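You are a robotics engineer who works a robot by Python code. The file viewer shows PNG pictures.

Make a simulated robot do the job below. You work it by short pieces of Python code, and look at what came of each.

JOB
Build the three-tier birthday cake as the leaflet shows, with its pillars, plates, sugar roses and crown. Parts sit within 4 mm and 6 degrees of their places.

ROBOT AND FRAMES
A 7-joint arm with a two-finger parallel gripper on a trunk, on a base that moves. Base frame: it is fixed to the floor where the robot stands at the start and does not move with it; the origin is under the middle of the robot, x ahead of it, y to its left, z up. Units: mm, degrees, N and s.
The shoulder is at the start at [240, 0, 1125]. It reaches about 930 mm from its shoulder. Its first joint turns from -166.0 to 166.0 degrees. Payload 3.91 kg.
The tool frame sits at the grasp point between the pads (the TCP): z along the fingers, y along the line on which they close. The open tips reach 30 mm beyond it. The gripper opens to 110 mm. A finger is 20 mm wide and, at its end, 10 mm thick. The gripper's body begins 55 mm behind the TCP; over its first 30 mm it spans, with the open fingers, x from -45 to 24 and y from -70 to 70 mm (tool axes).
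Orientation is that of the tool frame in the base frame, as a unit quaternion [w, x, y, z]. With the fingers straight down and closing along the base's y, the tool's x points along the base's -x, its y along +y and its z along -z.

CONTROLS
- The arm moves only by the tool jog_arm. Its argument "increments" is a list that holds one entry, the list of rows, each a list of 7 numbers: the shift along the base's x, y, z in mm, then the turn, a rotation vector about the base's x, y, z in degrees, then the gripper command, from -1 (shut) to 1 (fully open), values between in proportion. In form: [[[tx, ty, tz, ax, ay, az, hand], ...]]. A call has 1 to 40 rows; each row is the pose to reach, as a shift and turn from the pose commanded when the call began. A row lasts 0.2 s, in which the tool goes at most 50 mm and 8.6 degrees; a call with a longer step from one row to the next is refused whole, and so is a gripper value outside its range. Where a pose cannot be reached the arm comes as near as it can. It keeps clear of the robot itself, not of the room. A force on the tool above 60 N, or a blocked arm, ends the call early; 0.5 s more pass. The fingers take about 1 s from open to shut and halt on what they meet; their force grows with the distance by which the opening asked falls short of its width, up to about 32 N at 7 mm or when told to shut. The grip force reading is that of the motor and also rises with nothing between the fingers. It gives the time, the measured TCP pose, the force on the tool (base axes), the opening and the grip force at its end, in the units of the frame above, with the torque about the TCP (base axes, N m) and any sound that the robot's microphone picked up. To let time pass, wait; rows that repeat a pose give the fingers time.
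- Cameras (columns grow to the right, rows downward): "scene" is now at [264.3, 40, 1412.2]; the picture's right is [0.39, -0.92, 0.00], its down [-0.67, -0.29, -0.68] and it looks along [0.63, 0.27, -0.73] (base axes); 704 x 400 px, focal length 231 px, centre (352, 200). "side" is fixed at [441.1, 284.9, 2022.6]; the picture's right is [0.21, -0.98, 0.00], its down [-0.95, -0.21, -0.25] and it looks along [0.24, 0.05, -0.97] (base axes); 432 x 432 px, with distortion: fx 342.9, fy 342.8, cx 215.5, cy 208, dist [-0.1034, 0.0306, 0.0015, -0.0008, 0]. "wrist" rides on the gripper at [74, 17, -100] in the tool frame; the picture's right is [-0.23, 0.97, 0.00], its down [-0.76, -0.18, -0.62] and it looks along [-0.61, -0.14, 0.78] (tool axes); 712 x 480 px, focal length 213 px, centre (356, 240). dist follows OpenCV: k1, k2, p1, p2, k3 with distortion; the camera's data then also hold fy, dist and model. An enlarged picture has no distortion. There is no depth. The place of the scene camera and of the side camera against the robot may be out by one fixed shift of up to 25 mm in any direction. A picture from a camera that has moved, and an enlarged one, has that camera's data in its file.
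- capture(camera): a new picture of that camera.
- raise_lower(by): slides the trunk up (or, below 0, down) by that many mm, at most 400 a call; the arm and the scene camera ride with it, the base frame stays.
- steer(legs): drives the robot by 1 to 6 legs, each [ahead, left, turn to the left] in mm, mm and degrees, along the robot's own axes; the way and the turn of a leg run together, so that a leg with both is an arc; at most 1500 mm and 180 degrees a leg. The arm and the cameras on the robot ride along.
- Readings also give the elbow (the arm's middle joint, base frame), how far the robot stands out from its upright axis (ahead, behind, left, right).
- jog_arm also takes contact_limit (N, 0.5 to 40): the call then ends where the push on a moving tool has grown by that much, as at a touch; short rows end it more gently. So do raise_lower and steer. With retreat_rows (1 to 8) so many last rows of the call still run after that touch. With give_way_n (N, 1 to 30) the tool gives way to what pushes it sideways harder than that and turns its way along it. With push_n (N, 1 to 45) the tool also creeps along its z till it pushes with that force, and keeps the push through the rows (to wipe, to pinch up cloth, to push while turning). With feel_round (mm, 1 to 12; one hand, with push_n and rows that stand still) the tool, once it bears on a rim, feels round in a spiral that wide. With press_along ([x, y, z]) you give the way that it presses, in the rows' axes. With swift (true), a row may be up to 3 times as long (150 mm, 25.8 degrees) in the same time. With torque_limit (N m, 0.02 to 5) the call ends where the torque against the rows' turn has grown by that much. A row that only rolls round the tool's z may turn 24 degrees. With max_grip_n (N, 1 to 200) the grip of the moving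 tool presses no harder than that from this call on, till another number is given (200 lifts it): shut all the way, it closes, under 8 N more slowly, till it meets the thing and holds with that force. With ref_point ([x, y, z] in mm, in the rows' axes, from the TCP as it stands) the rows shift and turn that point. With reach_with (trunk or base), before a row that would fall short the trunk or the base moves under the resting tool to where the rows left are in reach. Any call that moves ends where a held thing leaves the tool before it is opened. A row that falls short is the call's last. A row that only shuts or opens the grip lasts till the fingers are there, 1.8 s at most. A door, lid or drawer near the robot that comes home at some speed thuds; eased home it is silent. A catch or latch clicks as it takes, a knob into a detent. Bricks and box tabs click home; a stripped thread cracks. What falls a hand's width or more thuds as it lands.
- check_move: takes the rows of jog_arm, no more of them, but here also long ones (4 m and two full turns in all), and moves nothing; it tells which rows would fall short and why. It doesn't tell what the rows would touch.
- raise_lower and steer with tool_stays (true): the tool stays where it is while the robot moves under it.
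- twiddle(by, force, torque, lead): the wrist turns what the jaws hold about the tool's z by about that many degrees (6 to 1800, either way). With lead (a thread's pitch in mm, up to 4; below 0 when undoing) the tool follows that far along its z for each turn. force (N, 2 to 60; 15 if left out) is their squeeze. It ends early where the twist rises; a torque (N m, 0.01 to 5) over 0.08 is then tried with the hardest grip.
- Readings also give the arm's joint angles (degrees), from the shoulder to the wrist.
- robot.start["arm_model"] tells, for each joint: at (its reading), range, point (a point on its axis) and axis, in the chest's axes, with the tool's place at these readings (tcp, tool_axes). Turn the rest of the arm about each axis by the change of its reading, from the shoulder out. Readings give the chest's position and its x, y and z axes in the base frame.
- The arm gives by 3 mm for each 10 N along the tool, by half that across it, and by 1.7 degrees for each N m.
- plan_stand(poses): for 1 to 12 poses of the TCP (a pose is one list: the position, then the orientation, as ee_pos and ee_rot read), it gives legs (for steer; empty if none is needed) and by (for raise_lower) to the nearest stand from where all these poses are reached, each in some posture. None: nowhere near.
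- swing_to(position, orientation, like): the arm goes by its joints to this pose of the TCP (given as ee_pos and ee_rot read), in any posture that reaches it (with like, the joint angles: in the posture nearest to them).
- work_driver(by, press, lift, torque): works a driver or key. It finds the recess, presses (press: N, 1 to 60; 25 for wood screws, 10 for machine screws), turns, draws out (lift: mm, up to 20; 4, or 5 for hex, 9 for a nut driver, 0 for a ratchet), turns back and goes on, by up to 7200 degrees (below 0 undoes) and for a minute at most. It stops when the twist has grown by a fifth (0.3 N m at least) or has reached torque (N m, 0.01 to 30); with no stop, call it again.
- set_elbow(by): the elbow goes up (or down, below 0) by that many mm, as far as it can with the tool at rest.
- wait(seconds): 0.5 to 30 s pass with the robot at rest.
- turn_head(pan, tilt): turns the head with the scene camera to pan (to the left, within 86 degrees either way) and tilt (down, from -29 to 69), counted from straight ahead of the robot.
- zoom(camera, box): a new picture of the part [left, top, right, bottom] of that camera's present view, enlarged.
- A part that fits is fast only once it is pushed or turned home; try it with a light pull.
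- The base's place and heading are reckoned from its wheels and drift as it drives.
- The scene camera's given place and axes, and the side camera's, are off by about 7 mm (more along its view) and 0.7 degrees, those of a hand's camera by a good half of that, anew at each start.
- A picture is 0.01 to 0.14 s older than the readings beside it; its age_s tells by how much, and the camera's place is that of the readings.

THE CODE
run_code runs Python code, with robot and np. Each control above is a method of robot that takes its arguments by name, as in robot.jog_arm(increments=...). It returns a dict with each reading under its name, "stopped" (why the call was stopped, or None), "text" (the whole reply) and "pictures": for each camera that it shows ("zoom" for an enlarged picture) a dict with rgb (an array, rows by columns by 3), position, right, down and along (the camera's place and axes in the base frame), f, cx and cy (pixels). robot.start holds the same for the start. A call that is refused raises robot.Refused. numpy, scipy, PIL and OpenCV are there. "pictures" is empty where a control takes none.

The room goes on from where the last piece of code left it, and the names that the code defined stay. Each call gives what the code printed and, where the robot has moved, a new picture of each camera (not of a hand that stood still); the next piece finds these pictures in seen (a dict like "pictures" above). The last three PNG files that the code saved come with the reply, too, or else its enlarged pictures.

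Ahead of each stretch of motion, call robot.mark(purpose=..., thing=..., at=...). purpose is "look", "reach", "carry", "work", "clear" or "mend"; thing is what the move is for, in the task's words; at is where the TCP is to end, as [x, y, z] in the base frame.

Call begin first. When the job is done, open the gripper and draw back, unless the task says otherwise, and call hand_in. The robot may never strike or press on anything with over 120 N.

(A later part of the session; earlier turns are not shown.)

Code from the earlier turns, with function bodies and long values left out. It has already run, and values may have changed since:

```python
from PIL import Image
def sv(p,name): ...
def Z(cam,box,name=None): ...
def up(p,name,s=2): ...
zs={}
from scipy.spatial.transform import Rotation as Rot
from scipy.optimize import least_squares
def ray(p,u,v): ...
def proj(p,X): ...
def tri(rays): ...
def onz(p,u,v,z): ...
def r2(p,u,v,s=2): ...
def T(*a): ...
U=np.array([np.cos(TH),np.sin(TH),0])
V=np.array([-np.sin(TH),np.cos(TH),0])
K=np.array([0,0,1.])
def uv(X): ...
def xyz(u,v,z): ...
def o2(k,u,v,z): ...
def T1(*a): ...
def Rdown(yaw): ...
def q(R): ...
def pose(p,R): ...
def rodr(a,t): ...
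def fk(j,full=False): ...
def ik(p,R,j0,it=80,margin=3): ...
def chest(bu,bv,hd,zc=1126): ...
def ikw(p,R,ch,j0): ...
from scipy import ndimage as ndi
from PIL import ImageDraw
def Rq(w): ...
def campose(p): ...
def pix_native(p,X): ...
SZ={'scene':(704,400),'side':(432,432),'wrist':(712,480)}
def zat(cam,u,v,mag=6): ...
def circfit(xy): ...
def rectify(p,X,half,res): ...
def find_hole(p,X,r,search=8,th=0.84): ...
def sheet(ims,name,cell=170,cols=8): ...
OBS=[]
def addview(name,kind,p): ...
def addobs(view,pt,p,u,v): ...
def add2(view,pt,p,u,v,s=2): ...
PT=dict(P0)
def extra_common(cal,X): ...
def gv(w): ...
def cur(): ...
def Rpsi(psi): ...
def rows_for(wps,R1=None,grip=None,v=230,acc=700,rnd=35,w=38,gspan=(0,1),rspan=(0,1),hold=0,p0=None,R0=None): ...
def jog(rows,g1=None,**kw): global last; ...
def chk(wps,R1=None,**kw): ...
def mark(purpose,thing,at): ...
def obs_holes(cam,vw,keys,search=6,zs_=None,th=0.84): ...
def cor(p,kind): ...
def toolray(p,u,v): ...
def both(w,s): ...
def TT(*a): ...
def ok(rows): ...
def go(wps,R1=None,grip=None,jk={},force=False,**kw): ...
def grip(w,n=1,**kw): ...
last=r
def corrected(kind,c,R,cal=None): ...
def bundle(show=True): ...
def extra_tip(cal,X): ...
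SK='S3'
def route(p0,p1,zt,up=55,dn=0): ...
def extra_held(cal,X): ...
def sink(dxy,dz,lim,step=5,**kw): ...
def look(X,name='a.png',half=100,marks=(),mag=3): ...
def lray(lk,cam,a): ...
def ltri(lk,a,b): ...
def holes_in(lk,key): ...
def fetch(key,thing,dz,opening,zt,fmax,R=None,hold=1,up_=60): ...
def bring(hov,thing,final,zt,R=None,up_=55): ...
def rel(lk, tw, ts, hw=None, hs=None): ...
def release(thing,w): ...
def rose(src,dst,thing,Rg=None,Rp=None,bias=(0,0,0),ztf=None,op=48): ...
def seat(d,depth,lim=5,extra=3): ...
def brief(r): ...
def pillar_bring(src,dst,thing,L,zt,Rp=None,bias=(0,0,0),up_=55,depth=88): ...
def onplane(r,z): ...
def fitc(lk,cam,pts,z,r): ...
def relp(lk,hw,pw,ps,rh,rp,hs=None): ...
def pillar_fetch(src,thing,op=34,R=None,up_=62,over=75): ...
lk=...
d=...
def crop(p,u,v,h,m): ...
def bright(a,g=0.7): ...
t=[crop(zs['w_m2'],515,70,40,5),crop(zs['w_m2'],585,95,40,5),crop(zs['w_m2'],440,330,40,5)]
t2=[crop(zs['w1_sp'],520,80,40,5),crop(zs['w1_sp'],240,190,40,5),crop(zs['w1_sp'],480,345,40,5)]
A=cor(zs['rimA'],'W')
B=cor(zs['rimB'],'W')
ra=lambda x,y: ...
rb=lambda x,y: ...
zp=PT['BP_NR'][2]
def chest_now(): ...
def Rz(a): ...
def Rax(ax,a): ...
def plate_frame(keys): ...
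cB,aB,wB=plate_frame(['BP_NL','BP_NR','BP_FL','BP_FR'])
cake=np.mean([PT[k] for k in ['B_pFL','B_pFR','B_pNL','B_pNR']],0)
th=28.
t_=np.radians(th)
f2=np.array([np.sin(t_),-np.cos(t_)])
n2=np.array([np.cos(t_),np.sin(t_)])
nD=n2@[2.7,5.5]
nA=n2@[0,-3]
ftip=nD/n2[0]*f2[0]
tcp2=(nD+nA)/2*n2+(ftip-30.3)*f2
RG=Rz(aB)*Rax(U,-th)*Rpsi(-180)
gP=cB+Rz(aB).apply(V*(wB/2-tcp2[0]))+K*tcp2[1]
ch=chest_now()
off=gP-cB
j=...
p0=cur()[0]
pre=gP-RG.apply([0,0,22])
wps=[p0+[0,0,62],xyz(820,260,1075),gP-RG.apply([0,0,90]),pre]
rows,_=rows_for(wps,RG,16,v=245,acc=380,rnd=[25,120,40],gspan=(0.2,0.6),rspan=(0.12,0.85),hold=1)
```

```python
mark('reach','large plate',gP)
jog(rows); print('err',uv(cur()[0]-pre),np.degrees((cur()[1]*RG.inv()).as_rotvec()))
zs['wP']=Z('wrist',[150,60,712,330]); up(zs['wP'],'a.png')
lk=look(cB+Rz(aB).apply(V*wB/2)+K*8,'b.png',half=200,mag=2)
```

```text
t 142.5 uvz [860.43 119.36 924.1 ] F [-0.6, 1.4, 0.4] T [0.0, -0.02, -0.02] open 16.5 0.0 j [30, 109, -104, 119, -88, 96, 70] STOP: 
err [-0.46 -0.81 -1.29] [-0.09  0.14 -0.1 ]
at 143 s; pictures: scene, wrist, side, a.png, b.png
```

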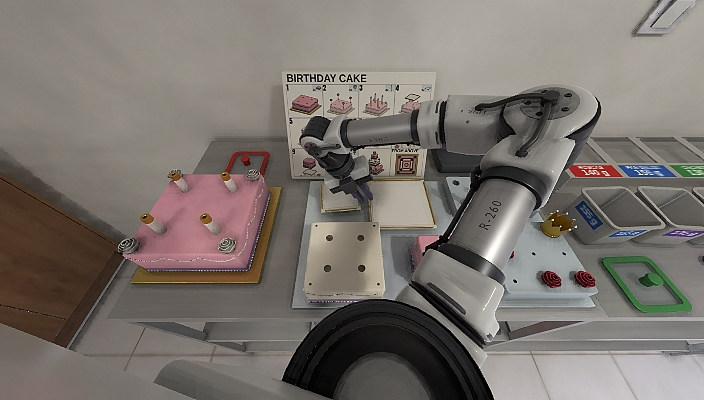

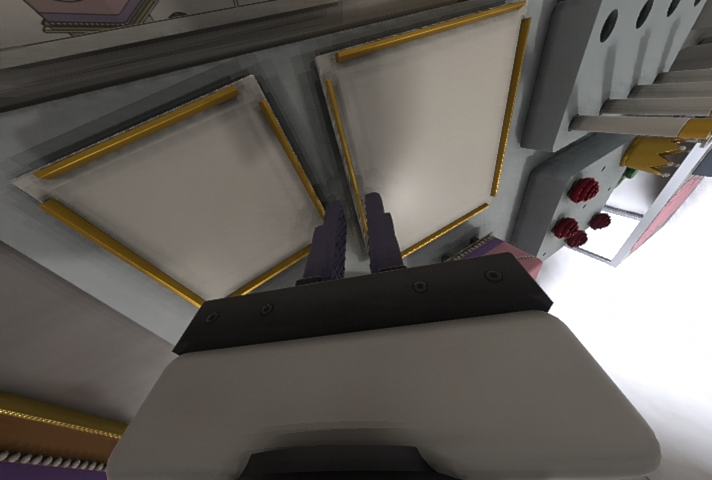

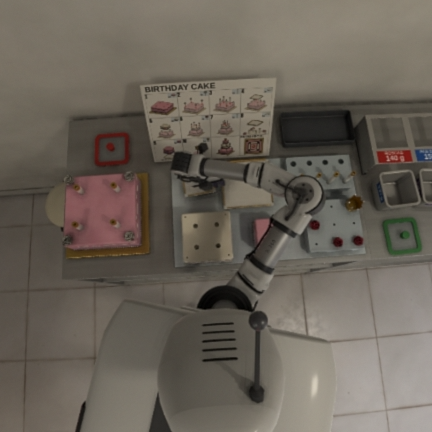

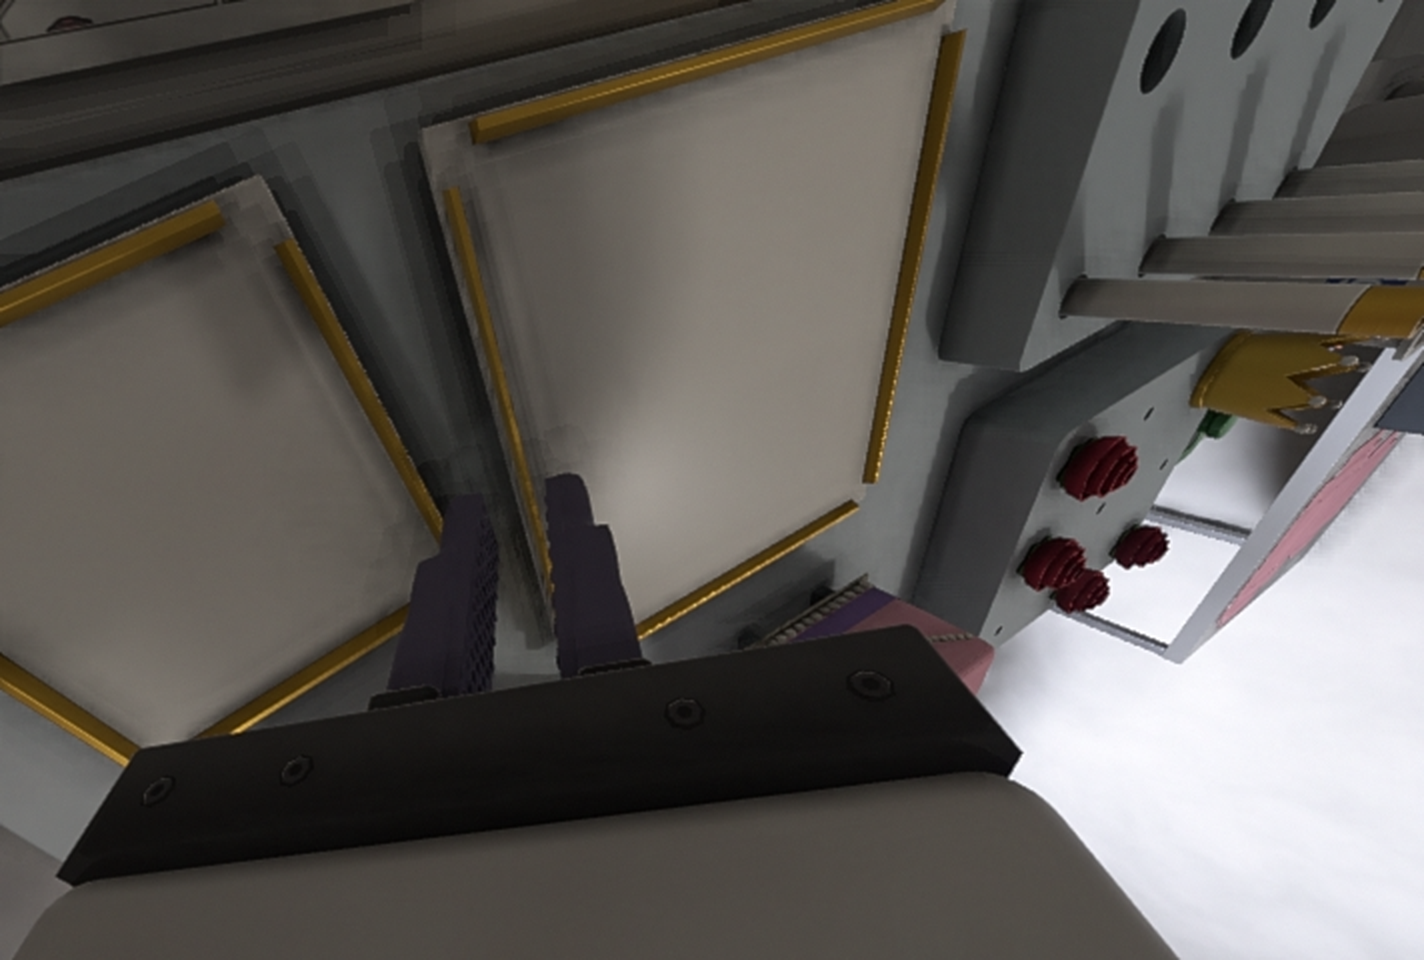

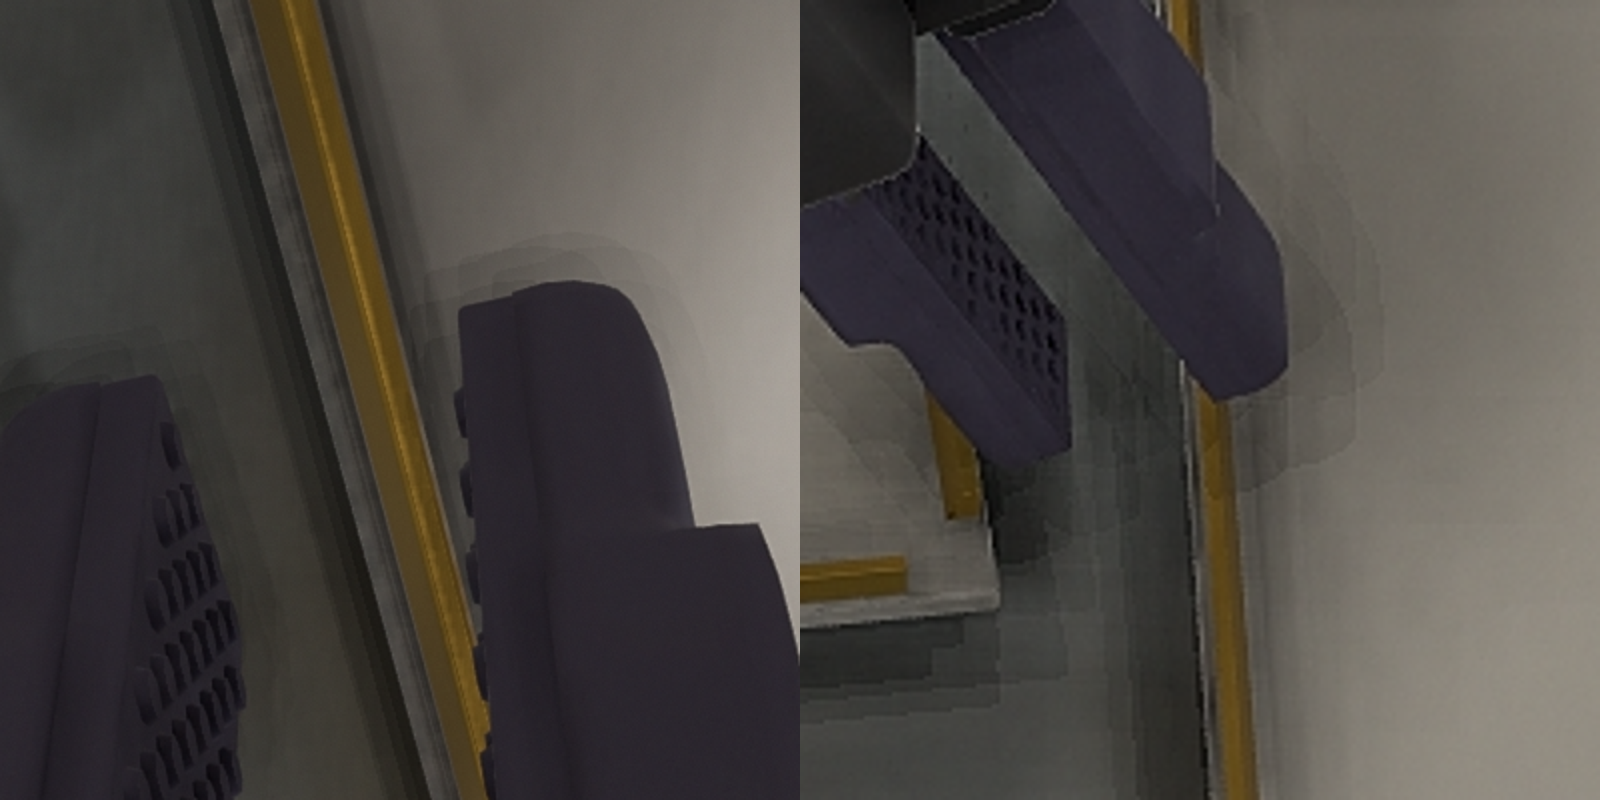

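```python
def tiles(cam,kind,Xs,name,h=45,m=4,mag=6,g=0.8,marks=True,save=True):
    p0=cor(robot.capture(camera=cam)['pictures'][cam],kind); out=[];T_=[]
    for X in Xs:
        p=cor(zat(cam,*pix_native(p0,X),mag),kind); u,v=proj(p,X); u0,v0=int(round(u))-h,int(round(v))-h
        im=Image.fromarray(bright(p['rgb'],g)).crop((u0,v0,u0+2*h,v0+2*h)).resize((2*h*m,2*h*m),Image.BICUBIC)
        if marks:
            d=ImageDraw.Draw(im); a,b=(u-u0)*m,(v-v0)*m; d.line([a-4,b,a+4,b],fill=(0,255,0)); d.line([a,b-4,a,b+4],fill=(0,255,0))
        T_.append(np.array(im)); out.append((p,u0,v0,m,len(out)*2*h*m))
    img=np.concatenate(T_,1)
    if save: Image.fromarray(img).save(name)
    return (out,img) if not save else out
def tray_(t,a,y0=0): p,u0,v0,m,x0=t; return ray(p,u0+(a[0]-x0)/m,v0+(a[1]-y0)/m)
tw=tiles('wrist','W',[PT['BP_FL'],PT['BP_FR'],PT['BP_NR'],PT['SP_FR']],'a.png')
tops=[PT[k]+[0,0,55] for k in ['B_pFL','B_pFR','B_pNL','B_pNR']]
ts,i1=tiles('scene',SK,tops,'',h=36,m=5,save=False); td,i2=tiles('side','D0',tops,'',h=36,m=5,save=False)
Image.fromarray(np.concatenate([i1,i2],0)).save('b.png')
p=zat('wrist',480,245,6); Image.fromarray(bright(p['rgb'],0.55)).save('c.png'); zs['riser']=p
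```

```text
at 143 s; pictures: a.png, b.png, c.png
```

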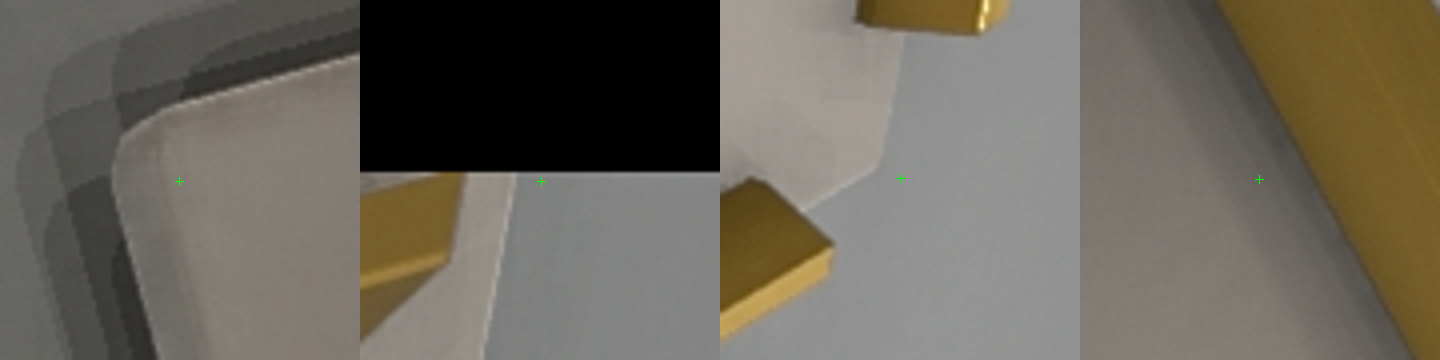

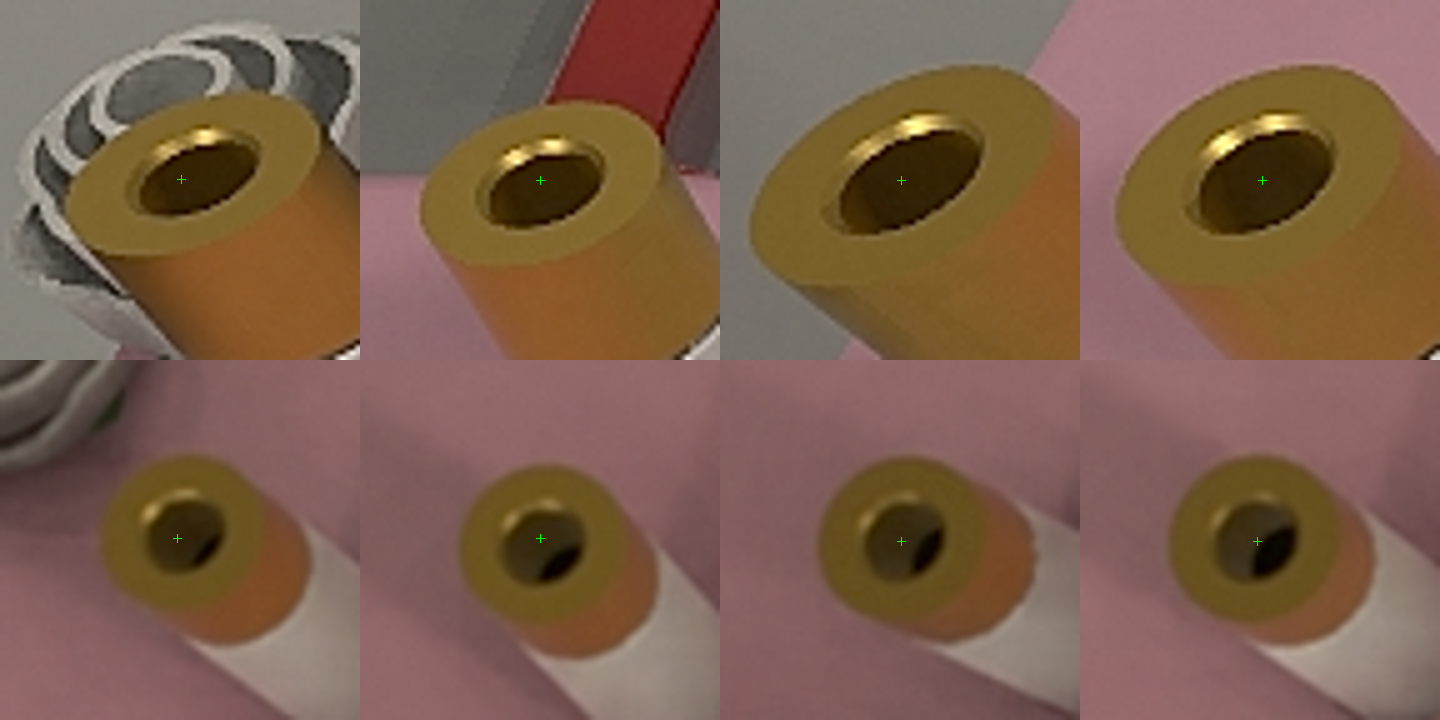

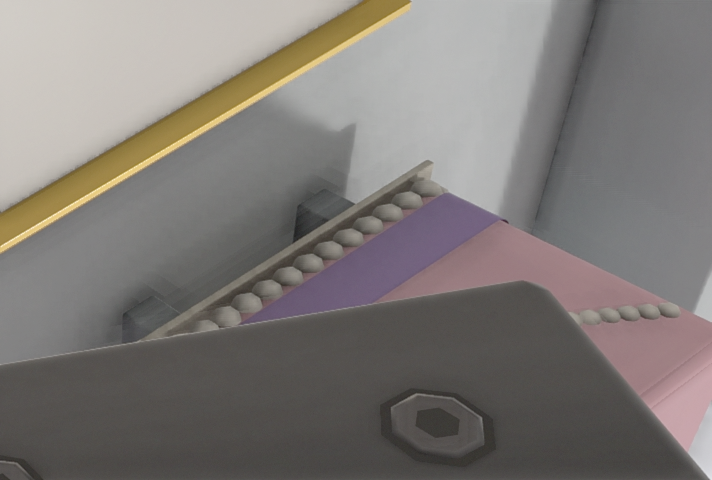

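```python
for k,a,b,t1,t2 in zip(['FL','FR','NL','NR'],[(194,175),(540,184),(902,175),(1259,175)],[(183,534),(543,544),(902,540),(1254,539)],ts,td):
    X,e=tri([tray_(t1,a),tray_(t2,b,360)]); PT['top'+k]=X; print(k,uv(X-PT['B_p'+k]),np.round(e,2))
def overlay(cam,kind,box,pts,name,s=2,g=0.8):
    p=cor(Z(cam,box),kind); im=Image.fromarray(bright(p['rgb'],g)); im=im.resize((im.width*s,im.height*s),Image.LANCZOS); d=ImageDraw.Draw(im)
    for X in pts:
        a,b=proj(p,X)*s; d.line([a-5,b,a+5,b],fill=(0,255,0)); d.line([a,b-5,a,b+5],fill=(0,255,0))
    im.save(name); return p
cs=[PT[k] for k in PT if k[:3] in('SP_','BP_')]
ps_=overlay('scene',SK,[305,168,445,238],cs,'a.png')
pw_=overlay('wrist','W',[0,0,560,330],cs,'b.png')
```

```text
FL [ 0.63 -0.48 54.88] [0.02 0.02]
FR [-0.7  -0.32 55.35] [0.06 0.06]
NL [ 0.16 -0.1  55.33] [0.03 0.03]
NR [ 0.36  0.4  55.07] [0.02 0.02]
at 143 s; pictures: a.png, b.png
```

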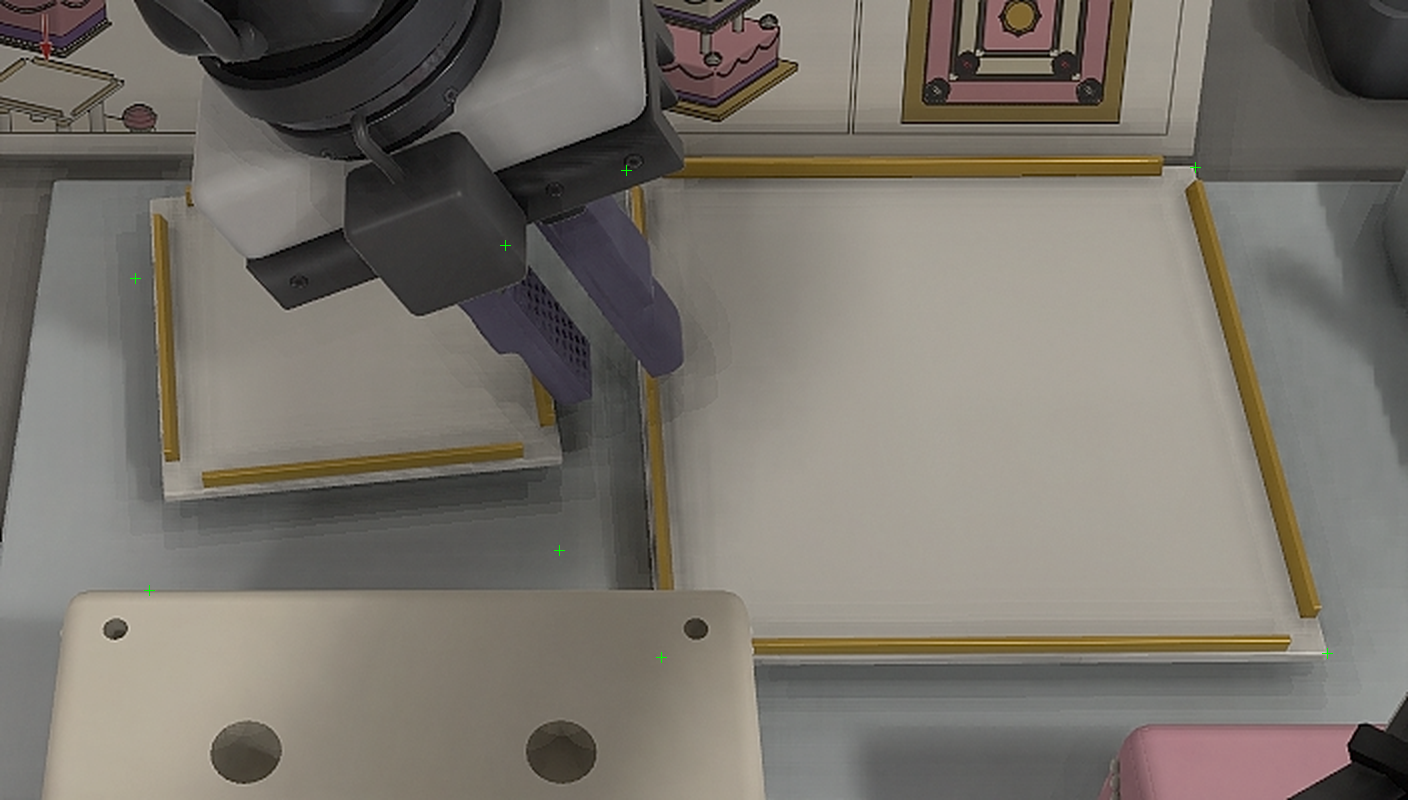

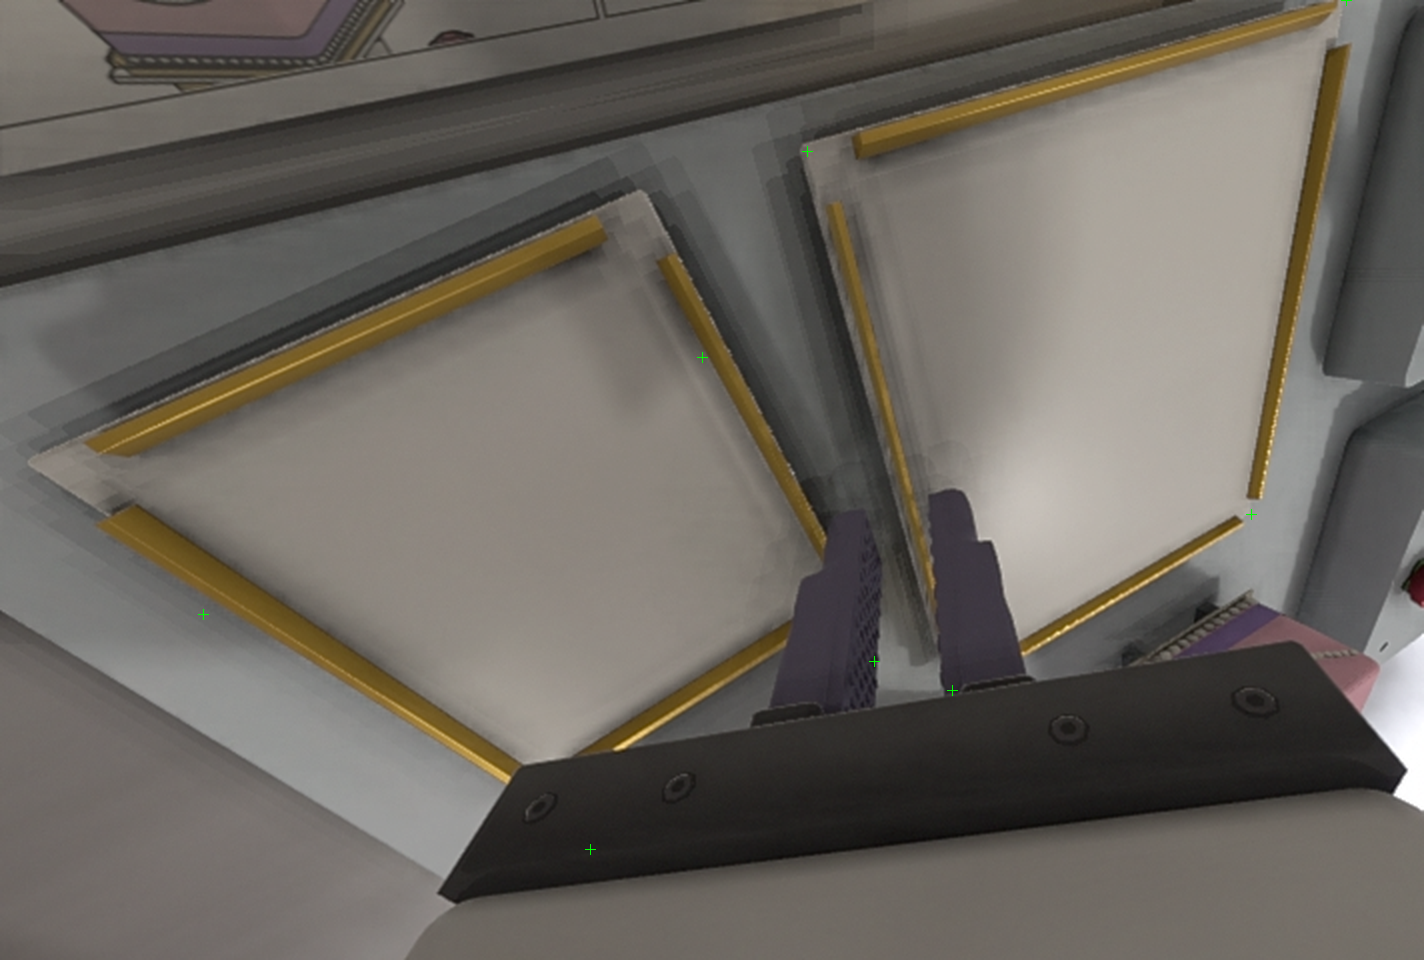

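```python
X,e=tri([r2(ps_,150,199),r2(pw_,28,463)]); print('SP FL',uv(X),e)
for nm,p,a in [('FL',ps_,(150,199)),('NL',ps_,(165,495)),('NR',ps_,(561,458)),('FRw',pw_,(640,190)),('FLw',pw_,(28,463))]: print(nm,uv(onplane(r2(p,*a),880.1)))
p_t,R_t=cur(); o=last['opening']/2+0.8
def dist_ray(r,X): o_,d=r; w=X-o_; return w-d*(w@d)
wobs=[(tray_(tw[0],(160,113)),PT['BP_FL']),(tray_(tw[2],(880,168)),PT['BP_NR'])]
sobs=[(lray(lk,'scene',(1222,401)),(-9.4,o,30)),(lray(lk,'scene',(1069,446)),(-9.4,-o,30)),(lray(lk,'scene',(1063,310)),(9.4,-o,30))]
def f(x):
    return np.concatenate([dist_ray((r[0]+x,r[1]),X) for r,X in wobs]+[dist_ray(r,p_t+x+R_t.apply(l)) for r,l in sobs])
s=least_squares(f,np.zeros(3)); dl=s.x; print('true-reading',uv(dl),np.round(s.fun,1))
print('wrist tips',[R_t.inv().apply(onplane((R_t.apply([0,0,0])+lray(lk,'wrist',a)[0],lray(lk,'wrist',a)[1]),0)) [:0] for a in []])
for a in [(158,376),(459,308)]:
    o_,d=lray(lk,'wrist',a); o_=R_t.inv().apply(o_-p_t); d=R_t.inv().apply(d); print('tip corner',o_+d*(30-o_[2])/d[2])
```

```text
SP FL [935.28 243.89 880.16] [np.float64(0.6069853887880956), np.float64(0.6069853887879935)]
FL [935.83 244.43 880.1 ]
NL [826.83 231.28 880.1 ]
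NR [839.38 122.67 880.1 ]
FRw [948.16 135.38 880.1 ]
FLw [935.05 243.26 880.1 ]
true-reading [-0.77  0.64  1.18] [-0.4 -0.3  0.   0.8 -0.3  0.1  0.3  0.6  0.3  0.4 -0.5  0.3 -0.4 -0.7 -0.4]
wrist tips []
tip corner [ 11.33 -10.39  30.  ]
tip corner [11.49  7.48 30.  ]
at 143 s; pictures: none, as the robot has not moved
```

```python
for k,d_ in zip(['SP_NL','SP_NR','SP_FL','SP_FR'],[0]*4):
    PT[k]=PT[k]+xyz(30.8,-1.4,0)
OBS[:]=[o_ for o_ in OBS if not o_[1].startswith('SP_')]
WFIX=np.array([-1.7,1.45,0.])   # true camera place minus calibrated one, tool axes
wf=R_t.apply(WFIX)
def f(x):
    return np.concatenate([dist_ray((r[0]+x+wf,r[1]),X) for r,X in wobs]+[dist_ray(r,p_t+x+R_t.apply(l)) for r,l in sobs])
s=least_squares(f,np.zeros(3)); dl=s.x; print('true-reading',uv(dl),np.round(s.fun,1))
tg=gP-dl; print(uv(tg))
d=tg-p_t; g_=gv(14)
lat=d-RG.apply([0,0,1])*(d@RG.apply([0,0,1]))
rows=[[float(x) for x in np.r_[lat+(d-lat)*t,0,0,0,g_]] for t in (0.2,0.4,0.6,0.8,1,1)]
jog(rows,contact_limit=4)
lk=look(cB+Rz(aB).apply(V*wB/2)+K*2,'b.png',half=200,mag=2)
```

```text
true-reading [ 0.53  0.77 -0.43] [-0.2  0.5 -0.2  0.4 -0.4  0.4  0.2  0.9  0.3  0.4 -0.3  0.3 -0.4 -0.5 -0.4]
[860.43 109.07 906.4 ]
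t 143.9 uvz [860.16 108.62 906.9 ] F [0.7, 1.0, 0.0] T [0.03, 0.01, 0.0] open 14.4 0.0 j [31, 108, -106, 119, -91, 94, 70] STOP:
at 144 s; pictures: scene, wrist, side, b.png
```

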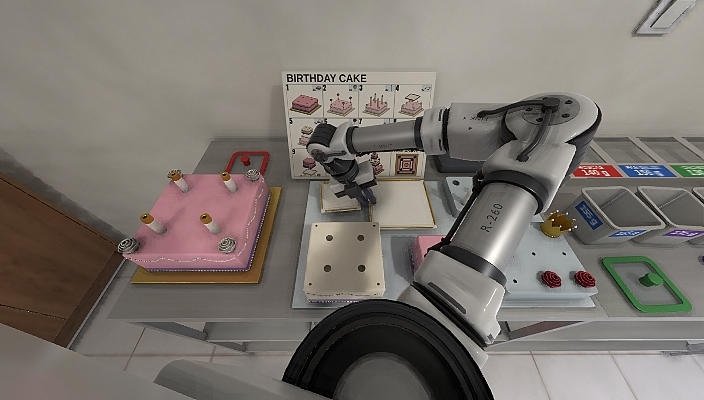

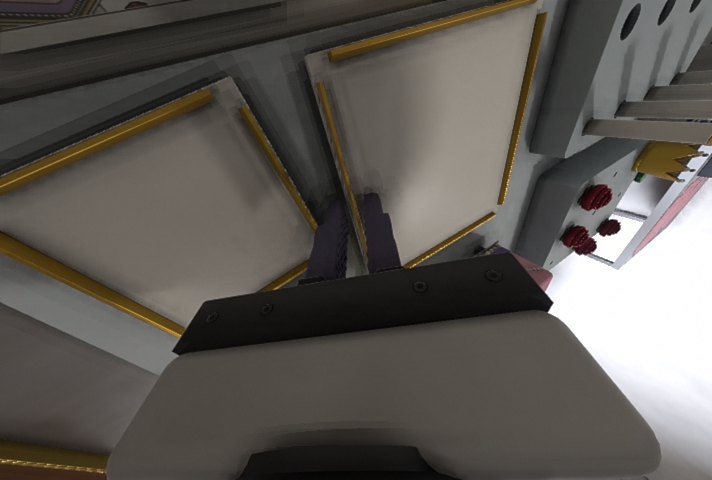

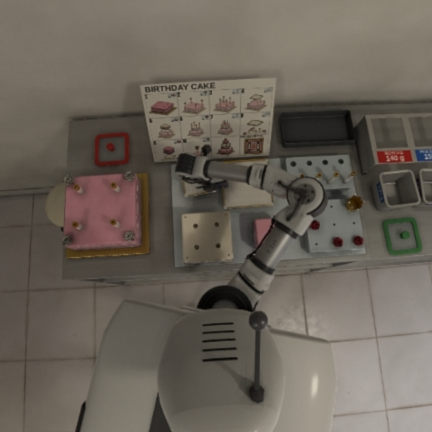

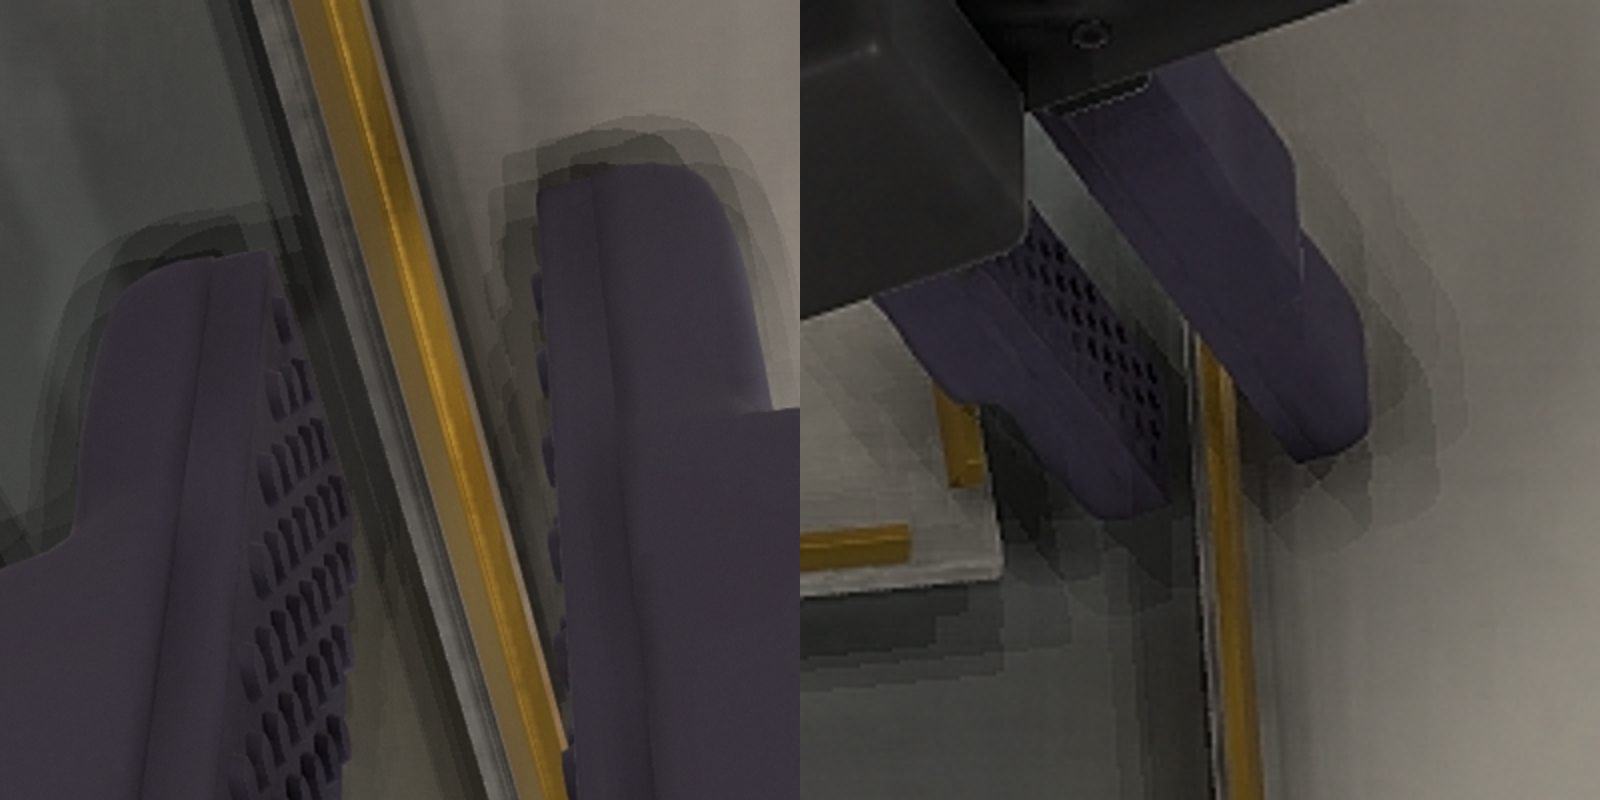

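```python
grip(0,max_grip_n=200)
lk=look(cB+Rz(aB).apply(V*wB/2)+K*2,'b.png',half=200,mag=2)
```

```text
t 144.8 uvz [860.3  109.82 906.9 ] F [0.3, 1.2, 1.0] T [0.11, 0.02, 0.02] open 4.8 31.7 j [31, 108, -106, 119, -91, 94, 70] STOP: 
    ['mean force: [-0.27, 0.78, 0.94]']
at 145 s; pictures: scene, wrist, side, b.png
```

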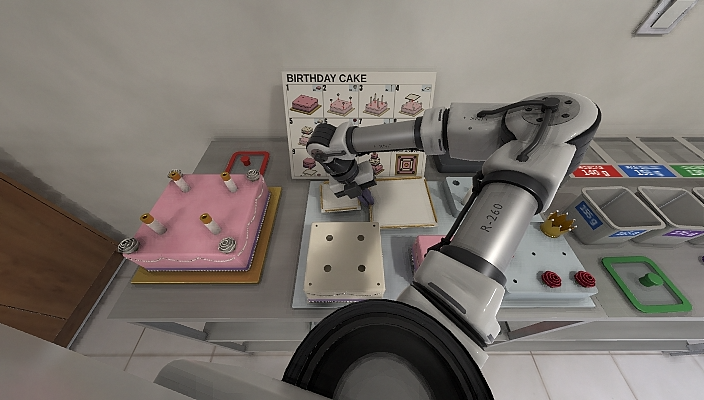

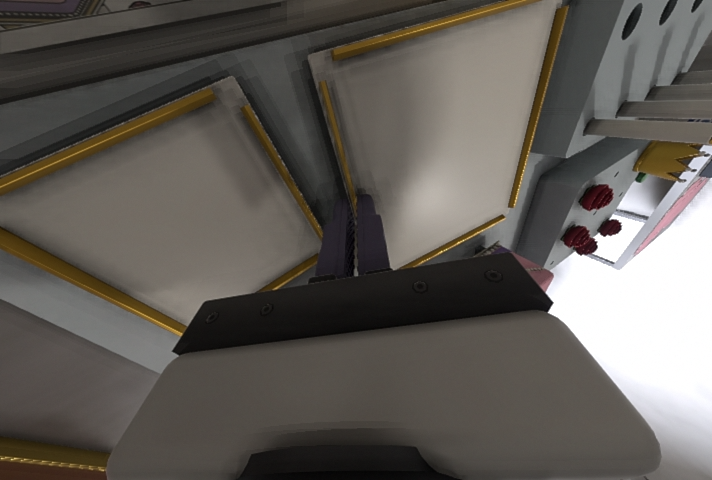

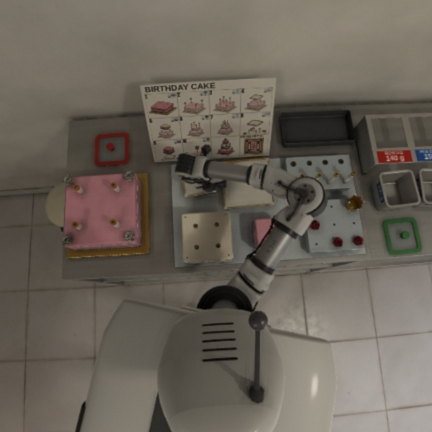

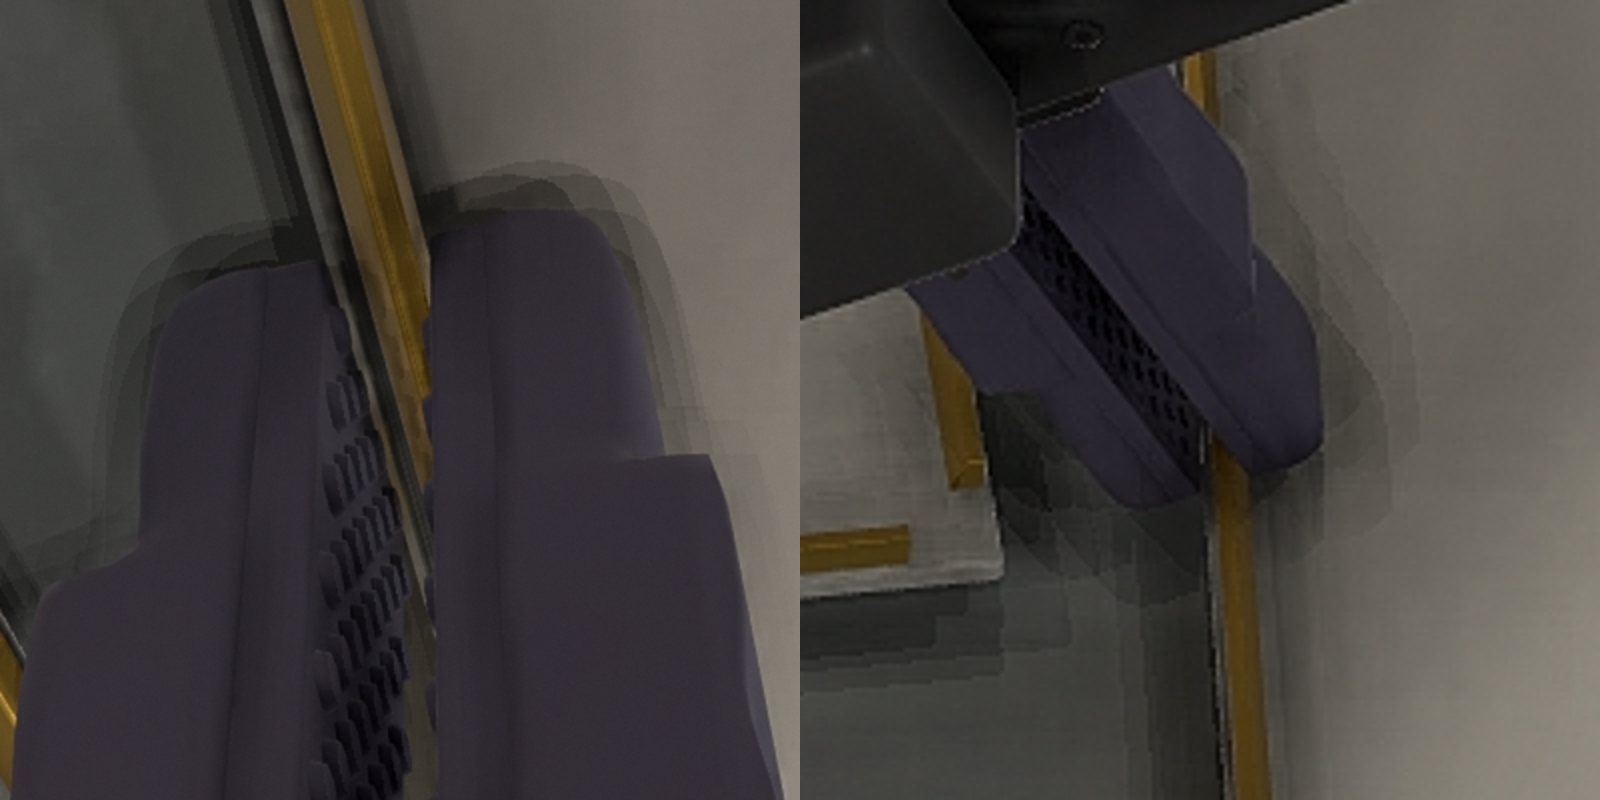

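```python
mark('carry','large plate',cake+Rz(90).apply(gP-cB)+[0,0,58])
go([cur()[0]+[0,0,30]],None,v=70,acc=200,hold=2)
SEC=np.array([(4.8,0),(2.7,5.6),(0.9,5.0),(2.7,0)])
def bars(w):
    out=[]
    for k in range(4):
        R=Rz(90*k).as_matrix(); L=w/2-10.8
        a=np.array([[w/2-s,-L,z] for s,z in SEC])@R.T; b=np.array([[w/2-s,L,z] for s,z in SEC])@R.T; out.append((a,b))
    return out
def goldness(rgb):
    a=rgb.astype(np.float32); return (a[...,1]-a[...,2])/(a.sum(2)+20)
def rim_meas(p,c,R,w,search):
    G=goldness(p['rgb']); H,W=G.shape; M=[]
    for k,(a,b) in enumerate(bars(w)):
        A,B=a@R.T+c,b@R.T+c
        if min(((A-p['position'])@p['along']).min(),((B-p['position'])@p['along']).min())<15: continue
        for t in np.linspace(0.04,0.96,24):
            Q=A+(B-A)*t; q0=proj(p,Q.mean(0)); q1=proj(p,Q.mean(0)+(B-A).mean(0)*0.01); e=(q1-q0)/np.linalg.norm(q1-q0); n=np.array([-e[1],e[0]])
            sc=p['f']/((Q.mean(0)-p['position'])@p['along']); s=(proj(p,Q)-q0)@n; wd=s.max()-s.min()
            x=np.arange(s.min()-search*sc-3,s.max()+search*sc+3,0.25); px=q0+x[:,None]*n-0.5
            if not(2<q0[0]<W-2 and 2<q0[1]<H-2): continue
            pr=ndi.map_coordinates(G,[px[:,1],px[:,0]],order=1,mode='constant',cval=1.0); lab,m=ndi.label(pr>0.125); best=None
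            for i in range(1,m+1):
                ix=np.where(lab==i)[0]
                if ix[0]==0 or ix[-1]==len(x)-1: continue
                w_=x[ix[-1]]-x[ix[0]]; cen=(x[ix[-1]]+x[ix[0]])/2
                if abs(w_-wd)<0.35*wd+1.5 and (best is None or abs(cen)<abs(best)): best=cen
            if best is not None: M.append((k,t,q0+best*n,n,sc))
    return M
def fit_plate(pics,c,R,w,searches=(8,3,1.5),free=6):
    R=np.array(R); c=np.array(c,float); Bs=bars(w)
    for se in searches:
        Ms=[(p,rim_meas(p,c,R,w,se)) for p in pics]
        def f(x):
            R2=Rot.from_rotvec(x[3:]/100).as_matrix()@R; out=[]
            for p,M in Ms:
                if not M: continue
                Q=np.array([Bs[k][0]+(Bs[k][1]-Bs[k][0])*t for k,t,*_ in M])@R2.T+c+x[:3]
                s=np.einsum('nij,nj->ni',proj(p,Q)-np.array([m[2] for m in M])[:,None],np.array([m[3] for m in M]))
                out.append((s.max(1)+s.min(1))/2/np.array([m[4] for m in M]))
            return np.concatenate(out+[x*0.01])
        s=least_squares(f,np.zeros(6),loss='cauchy',f_scale=0.3 if se<4 else 1.5); c=c+s.x[:3]; R=Rot.from_rotvec(s.x[3:]/100).as_matrix()@R
    nz=R[:,2]; ex=R[:,0]; yaw=(np.degrees(np.arctan2(ex@V,ex@U))+45)%90-45
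    print('n',[[sum(m[0]==k for m in M) for k in range(4)] for p,M in Ms],'rms',round(np.sqrt(np.median(s.fun[:-6]**2)),2),'c',uv(c),'yaw',round(yaw,2),'normal tilt u,v',np.degrees([nz@U,nz@V]).round(2))
    return c,R
def zoom_on(cam,kind,Xs,pad=8):
    p0=cor(robot.capture(camera=cam)['pictures'][cam],kind); q_=np.array([pix_native(p0,X) for X in Xs]); W,H=SZ[cam]
    box=[max(0,q_[:,0].min()-pad),max(0,q_[:,1].min()-pad),min(W,q_[:,0].max()+pad),min(H,q_[:,1].max()+pad)]
    return cor(Z(cam,[float(b) for b in box]),kind)
def corners(c,R,w): return np.array([c+R@[sx*w/2,sy*w/2,0] for sx,sy in[(1,1),(1,-1),(-1,-1),(-1,1)]])
def draw_plate(p,c,R,w,s=1):
    im=Image.fromarray(bright(p['rgb'],0.8)); im=im.resize((im.width*s,im.height*s),Image.LANCZOS); d=ImageDraw.Draw(im)
    for a,b in proj(p,corners(c,R,w))*s: d.line([a-4,b,a+4,b],fill=(0,255,0)); d.line([a,b-4,a,b+4],fill=(0,255,0))
    return np.array(im)
def hcat(ims):
    h=max(i.shape[0] for i in ims); return np.concatenate([np.pad(i,((0,h-i.shape[0]),(0,0),(0,0))) for i in ims],1)
c0=cB+[0,0,38]; R0=(Rax(U,-6)*Rz(16+aB)).as_matrix()
pS=zoom_on('scene',SK,corners(c0,R0,wB)); pW=cor(Z('wrist',[280,0,640,300]),'W'); pW['position']=pW['position']+cur()[1].apply(WFIX)
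c1,R1=fit_plate([pS],c0,R0,wB); c2,R2_=fit_plate([pW],c1,R1,wB); c3,R3=fit_plate([pS,pW],c1,R1,wB,(3,1.5))
Image.fromarray(hcat([draw_plate(pS,c3,R3,wB),draw_plate(pW,c3,R3,wB)])).save('a.png')
```

```text
t 146.2 uvz [860.46 108.94 937.1 ] F [0.1, -0.7, -1.5] T [0.12, 0.04, -0.02] open 4.8 31.7 j [32, 111, -102, 120, -87, 96, 68] STOP: 
    ['mean force: [-0.22, 0.14, -1.2]']
n [[21, 13, 24, 24]] rms 0.03 c [859.13  11.63 917.86] yaw 0.5 normal tilt u,v [-0.24  3.57]
n [[18, 12, 20, 24]] rms 0.06 c [860.53  11.42 917.58] yaw 0.57 normal tilt u,v [-0.2   3.35]
n [[21, 13, 24, 24], [18, 12, 20, 24]] rms 0.18 c [860.22  11.2  916.68] yaw 0.37 normal tilt u,v [-0.31  3.84]
at 146 s; pictures: scene, wrist, side, a.png
```

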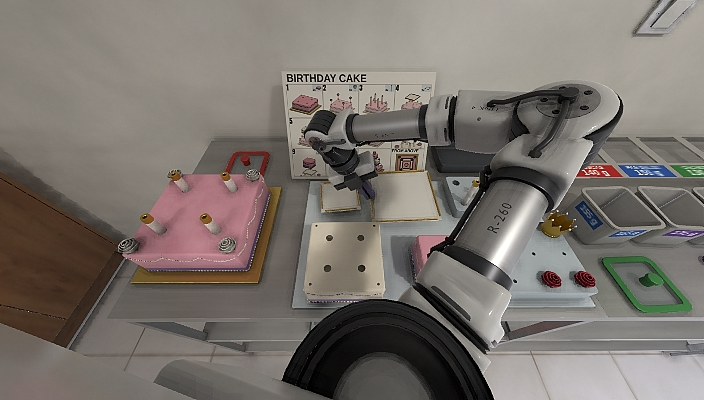

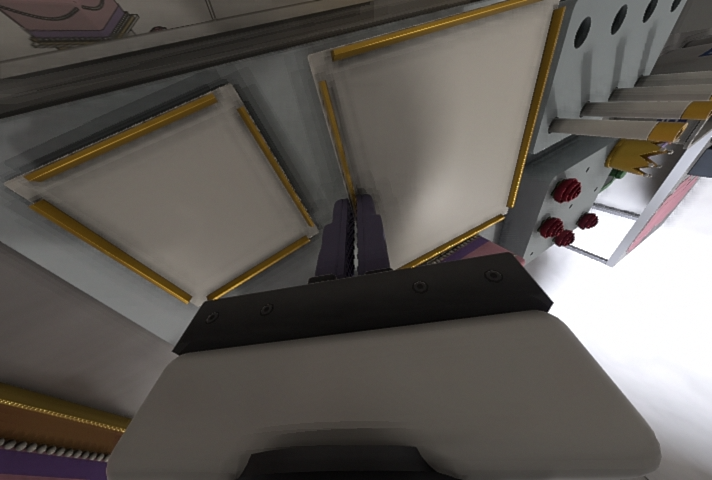

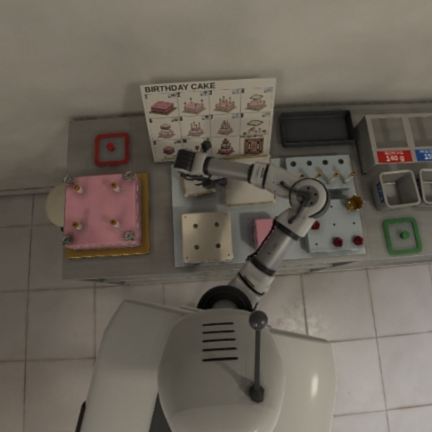

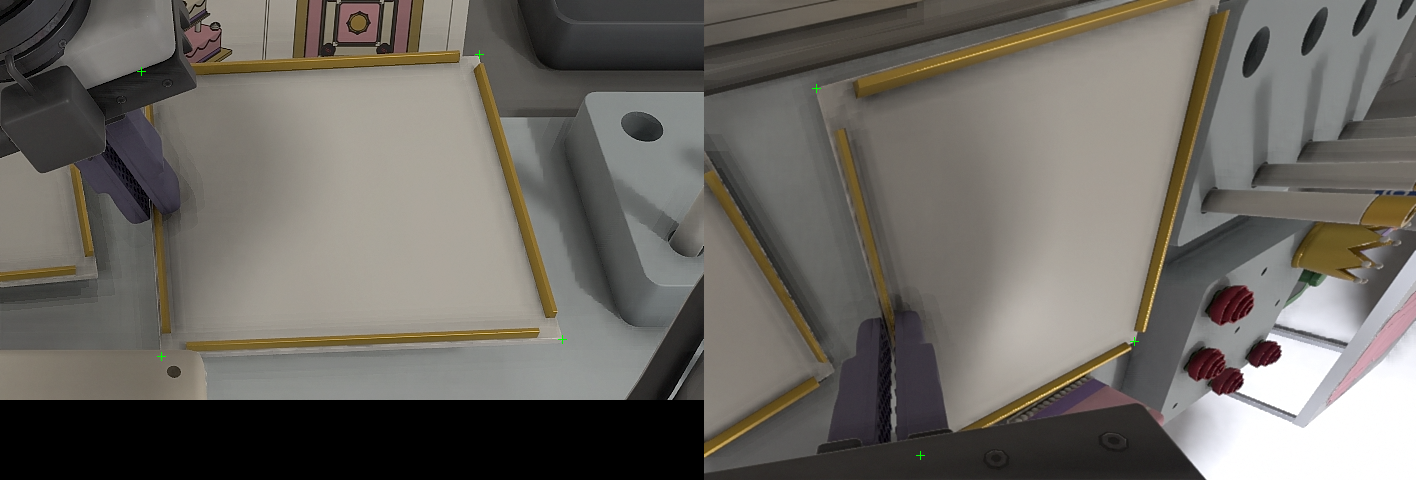

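```python
def rows_obj(c0,wps,dR,**kw):
    # the held thing's centre c0 follows wps while the hand turns by dR about it
    p,R=cur(); rows,_=rows_for(wps,dR*R,p0=np.array(c0),R0=R,**kw); out=[]
    for r in rows:
        Rr=Rot.from_rotvec(np.radians(r[3:6])); t=c0+np.array(r[:3])+Rr.apply(p-c0)-p; out.append([float(x) for x in t]+r[3:])
    return out
topc=np.mean([PT['top'+k] for k in ['FL','FR','NL','NR']],0); print(uv(topc))
Rgoal=Rz(16+90).as_matrix(); dR=Rot.from_matrix(Rgoal@R1.T)
hovc=topc+[0,0,26]
rows=rows_obj(c1,[xyz(860,12,1035),xyz(840,250,1058),topc+[0,0,48],hovc],dR,v=165,acc=260,rnd=[50,120,18],w=30,rspan=(0.1,0.85),hold=2)
print(len(rows),np.max(np.linalg.norm(np.diff(np.array(rows)[:,:3],axis=0),axis=1)))
if ok(rows):
    jog(rows)
    pS=zoom_on('scene',SK,corners(hovc,Rgoal,wB)); pD=zoom_on('side','D0',corners(hovc,Rgoal,wB)); pW=cor(Z('wrist',[280,0,640,300]),'W'); pW['position']=pW['position']+cur()[1].apply(WFIX)
    c1,R1=fit_plate([pS],hovc,Rgoal,wB); c2,R2_=fit_plate([pW],c1,R1,wB); c3,R3=fit_plate([pS,pD],c1,R1,wB,(3,1.5))
    Image.fromarray(hcat([draw_plate(pS,c3,R3,wB),draw_plate(pD,c3,R3,wB)])).save('a.png')
```

```text
[ 784.17  506.99 1010.47]
25 32.15012179536191
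t 151.5 uvz [ 689.2   509.36 1062.3 ] F [-0.2, 0.2, -0.4] T [-0.05, 0.15, 0.02] open 4.9 32.0 j [-20, 113, -82, 118, -87, 99, 32] STOP: 
    ['mean force: [-0.2, 0.33, -1.42]']
n [[15, 13, 24, 24]] rms 0.01 c [ 781.47  505.53 1035.47] yaw 0.05 normal tilt u,v [0.75 0.15]
n [[19, 12, 20, 24]] rms 0.03 c [ 785.95  507.64 1033.34] yaw 0.17 normal tilt u,v [0.44 0.08]
n [[15, 13, 24, 24], [22, 2, 11, 24]] rms 0.17 c [ 786.24  510.47 1030.1 ] yaw -0.2 normal tilt u,v [ 0.22 -0.64]
at 152 s; pictures: scene, wrist, side, a.png
```

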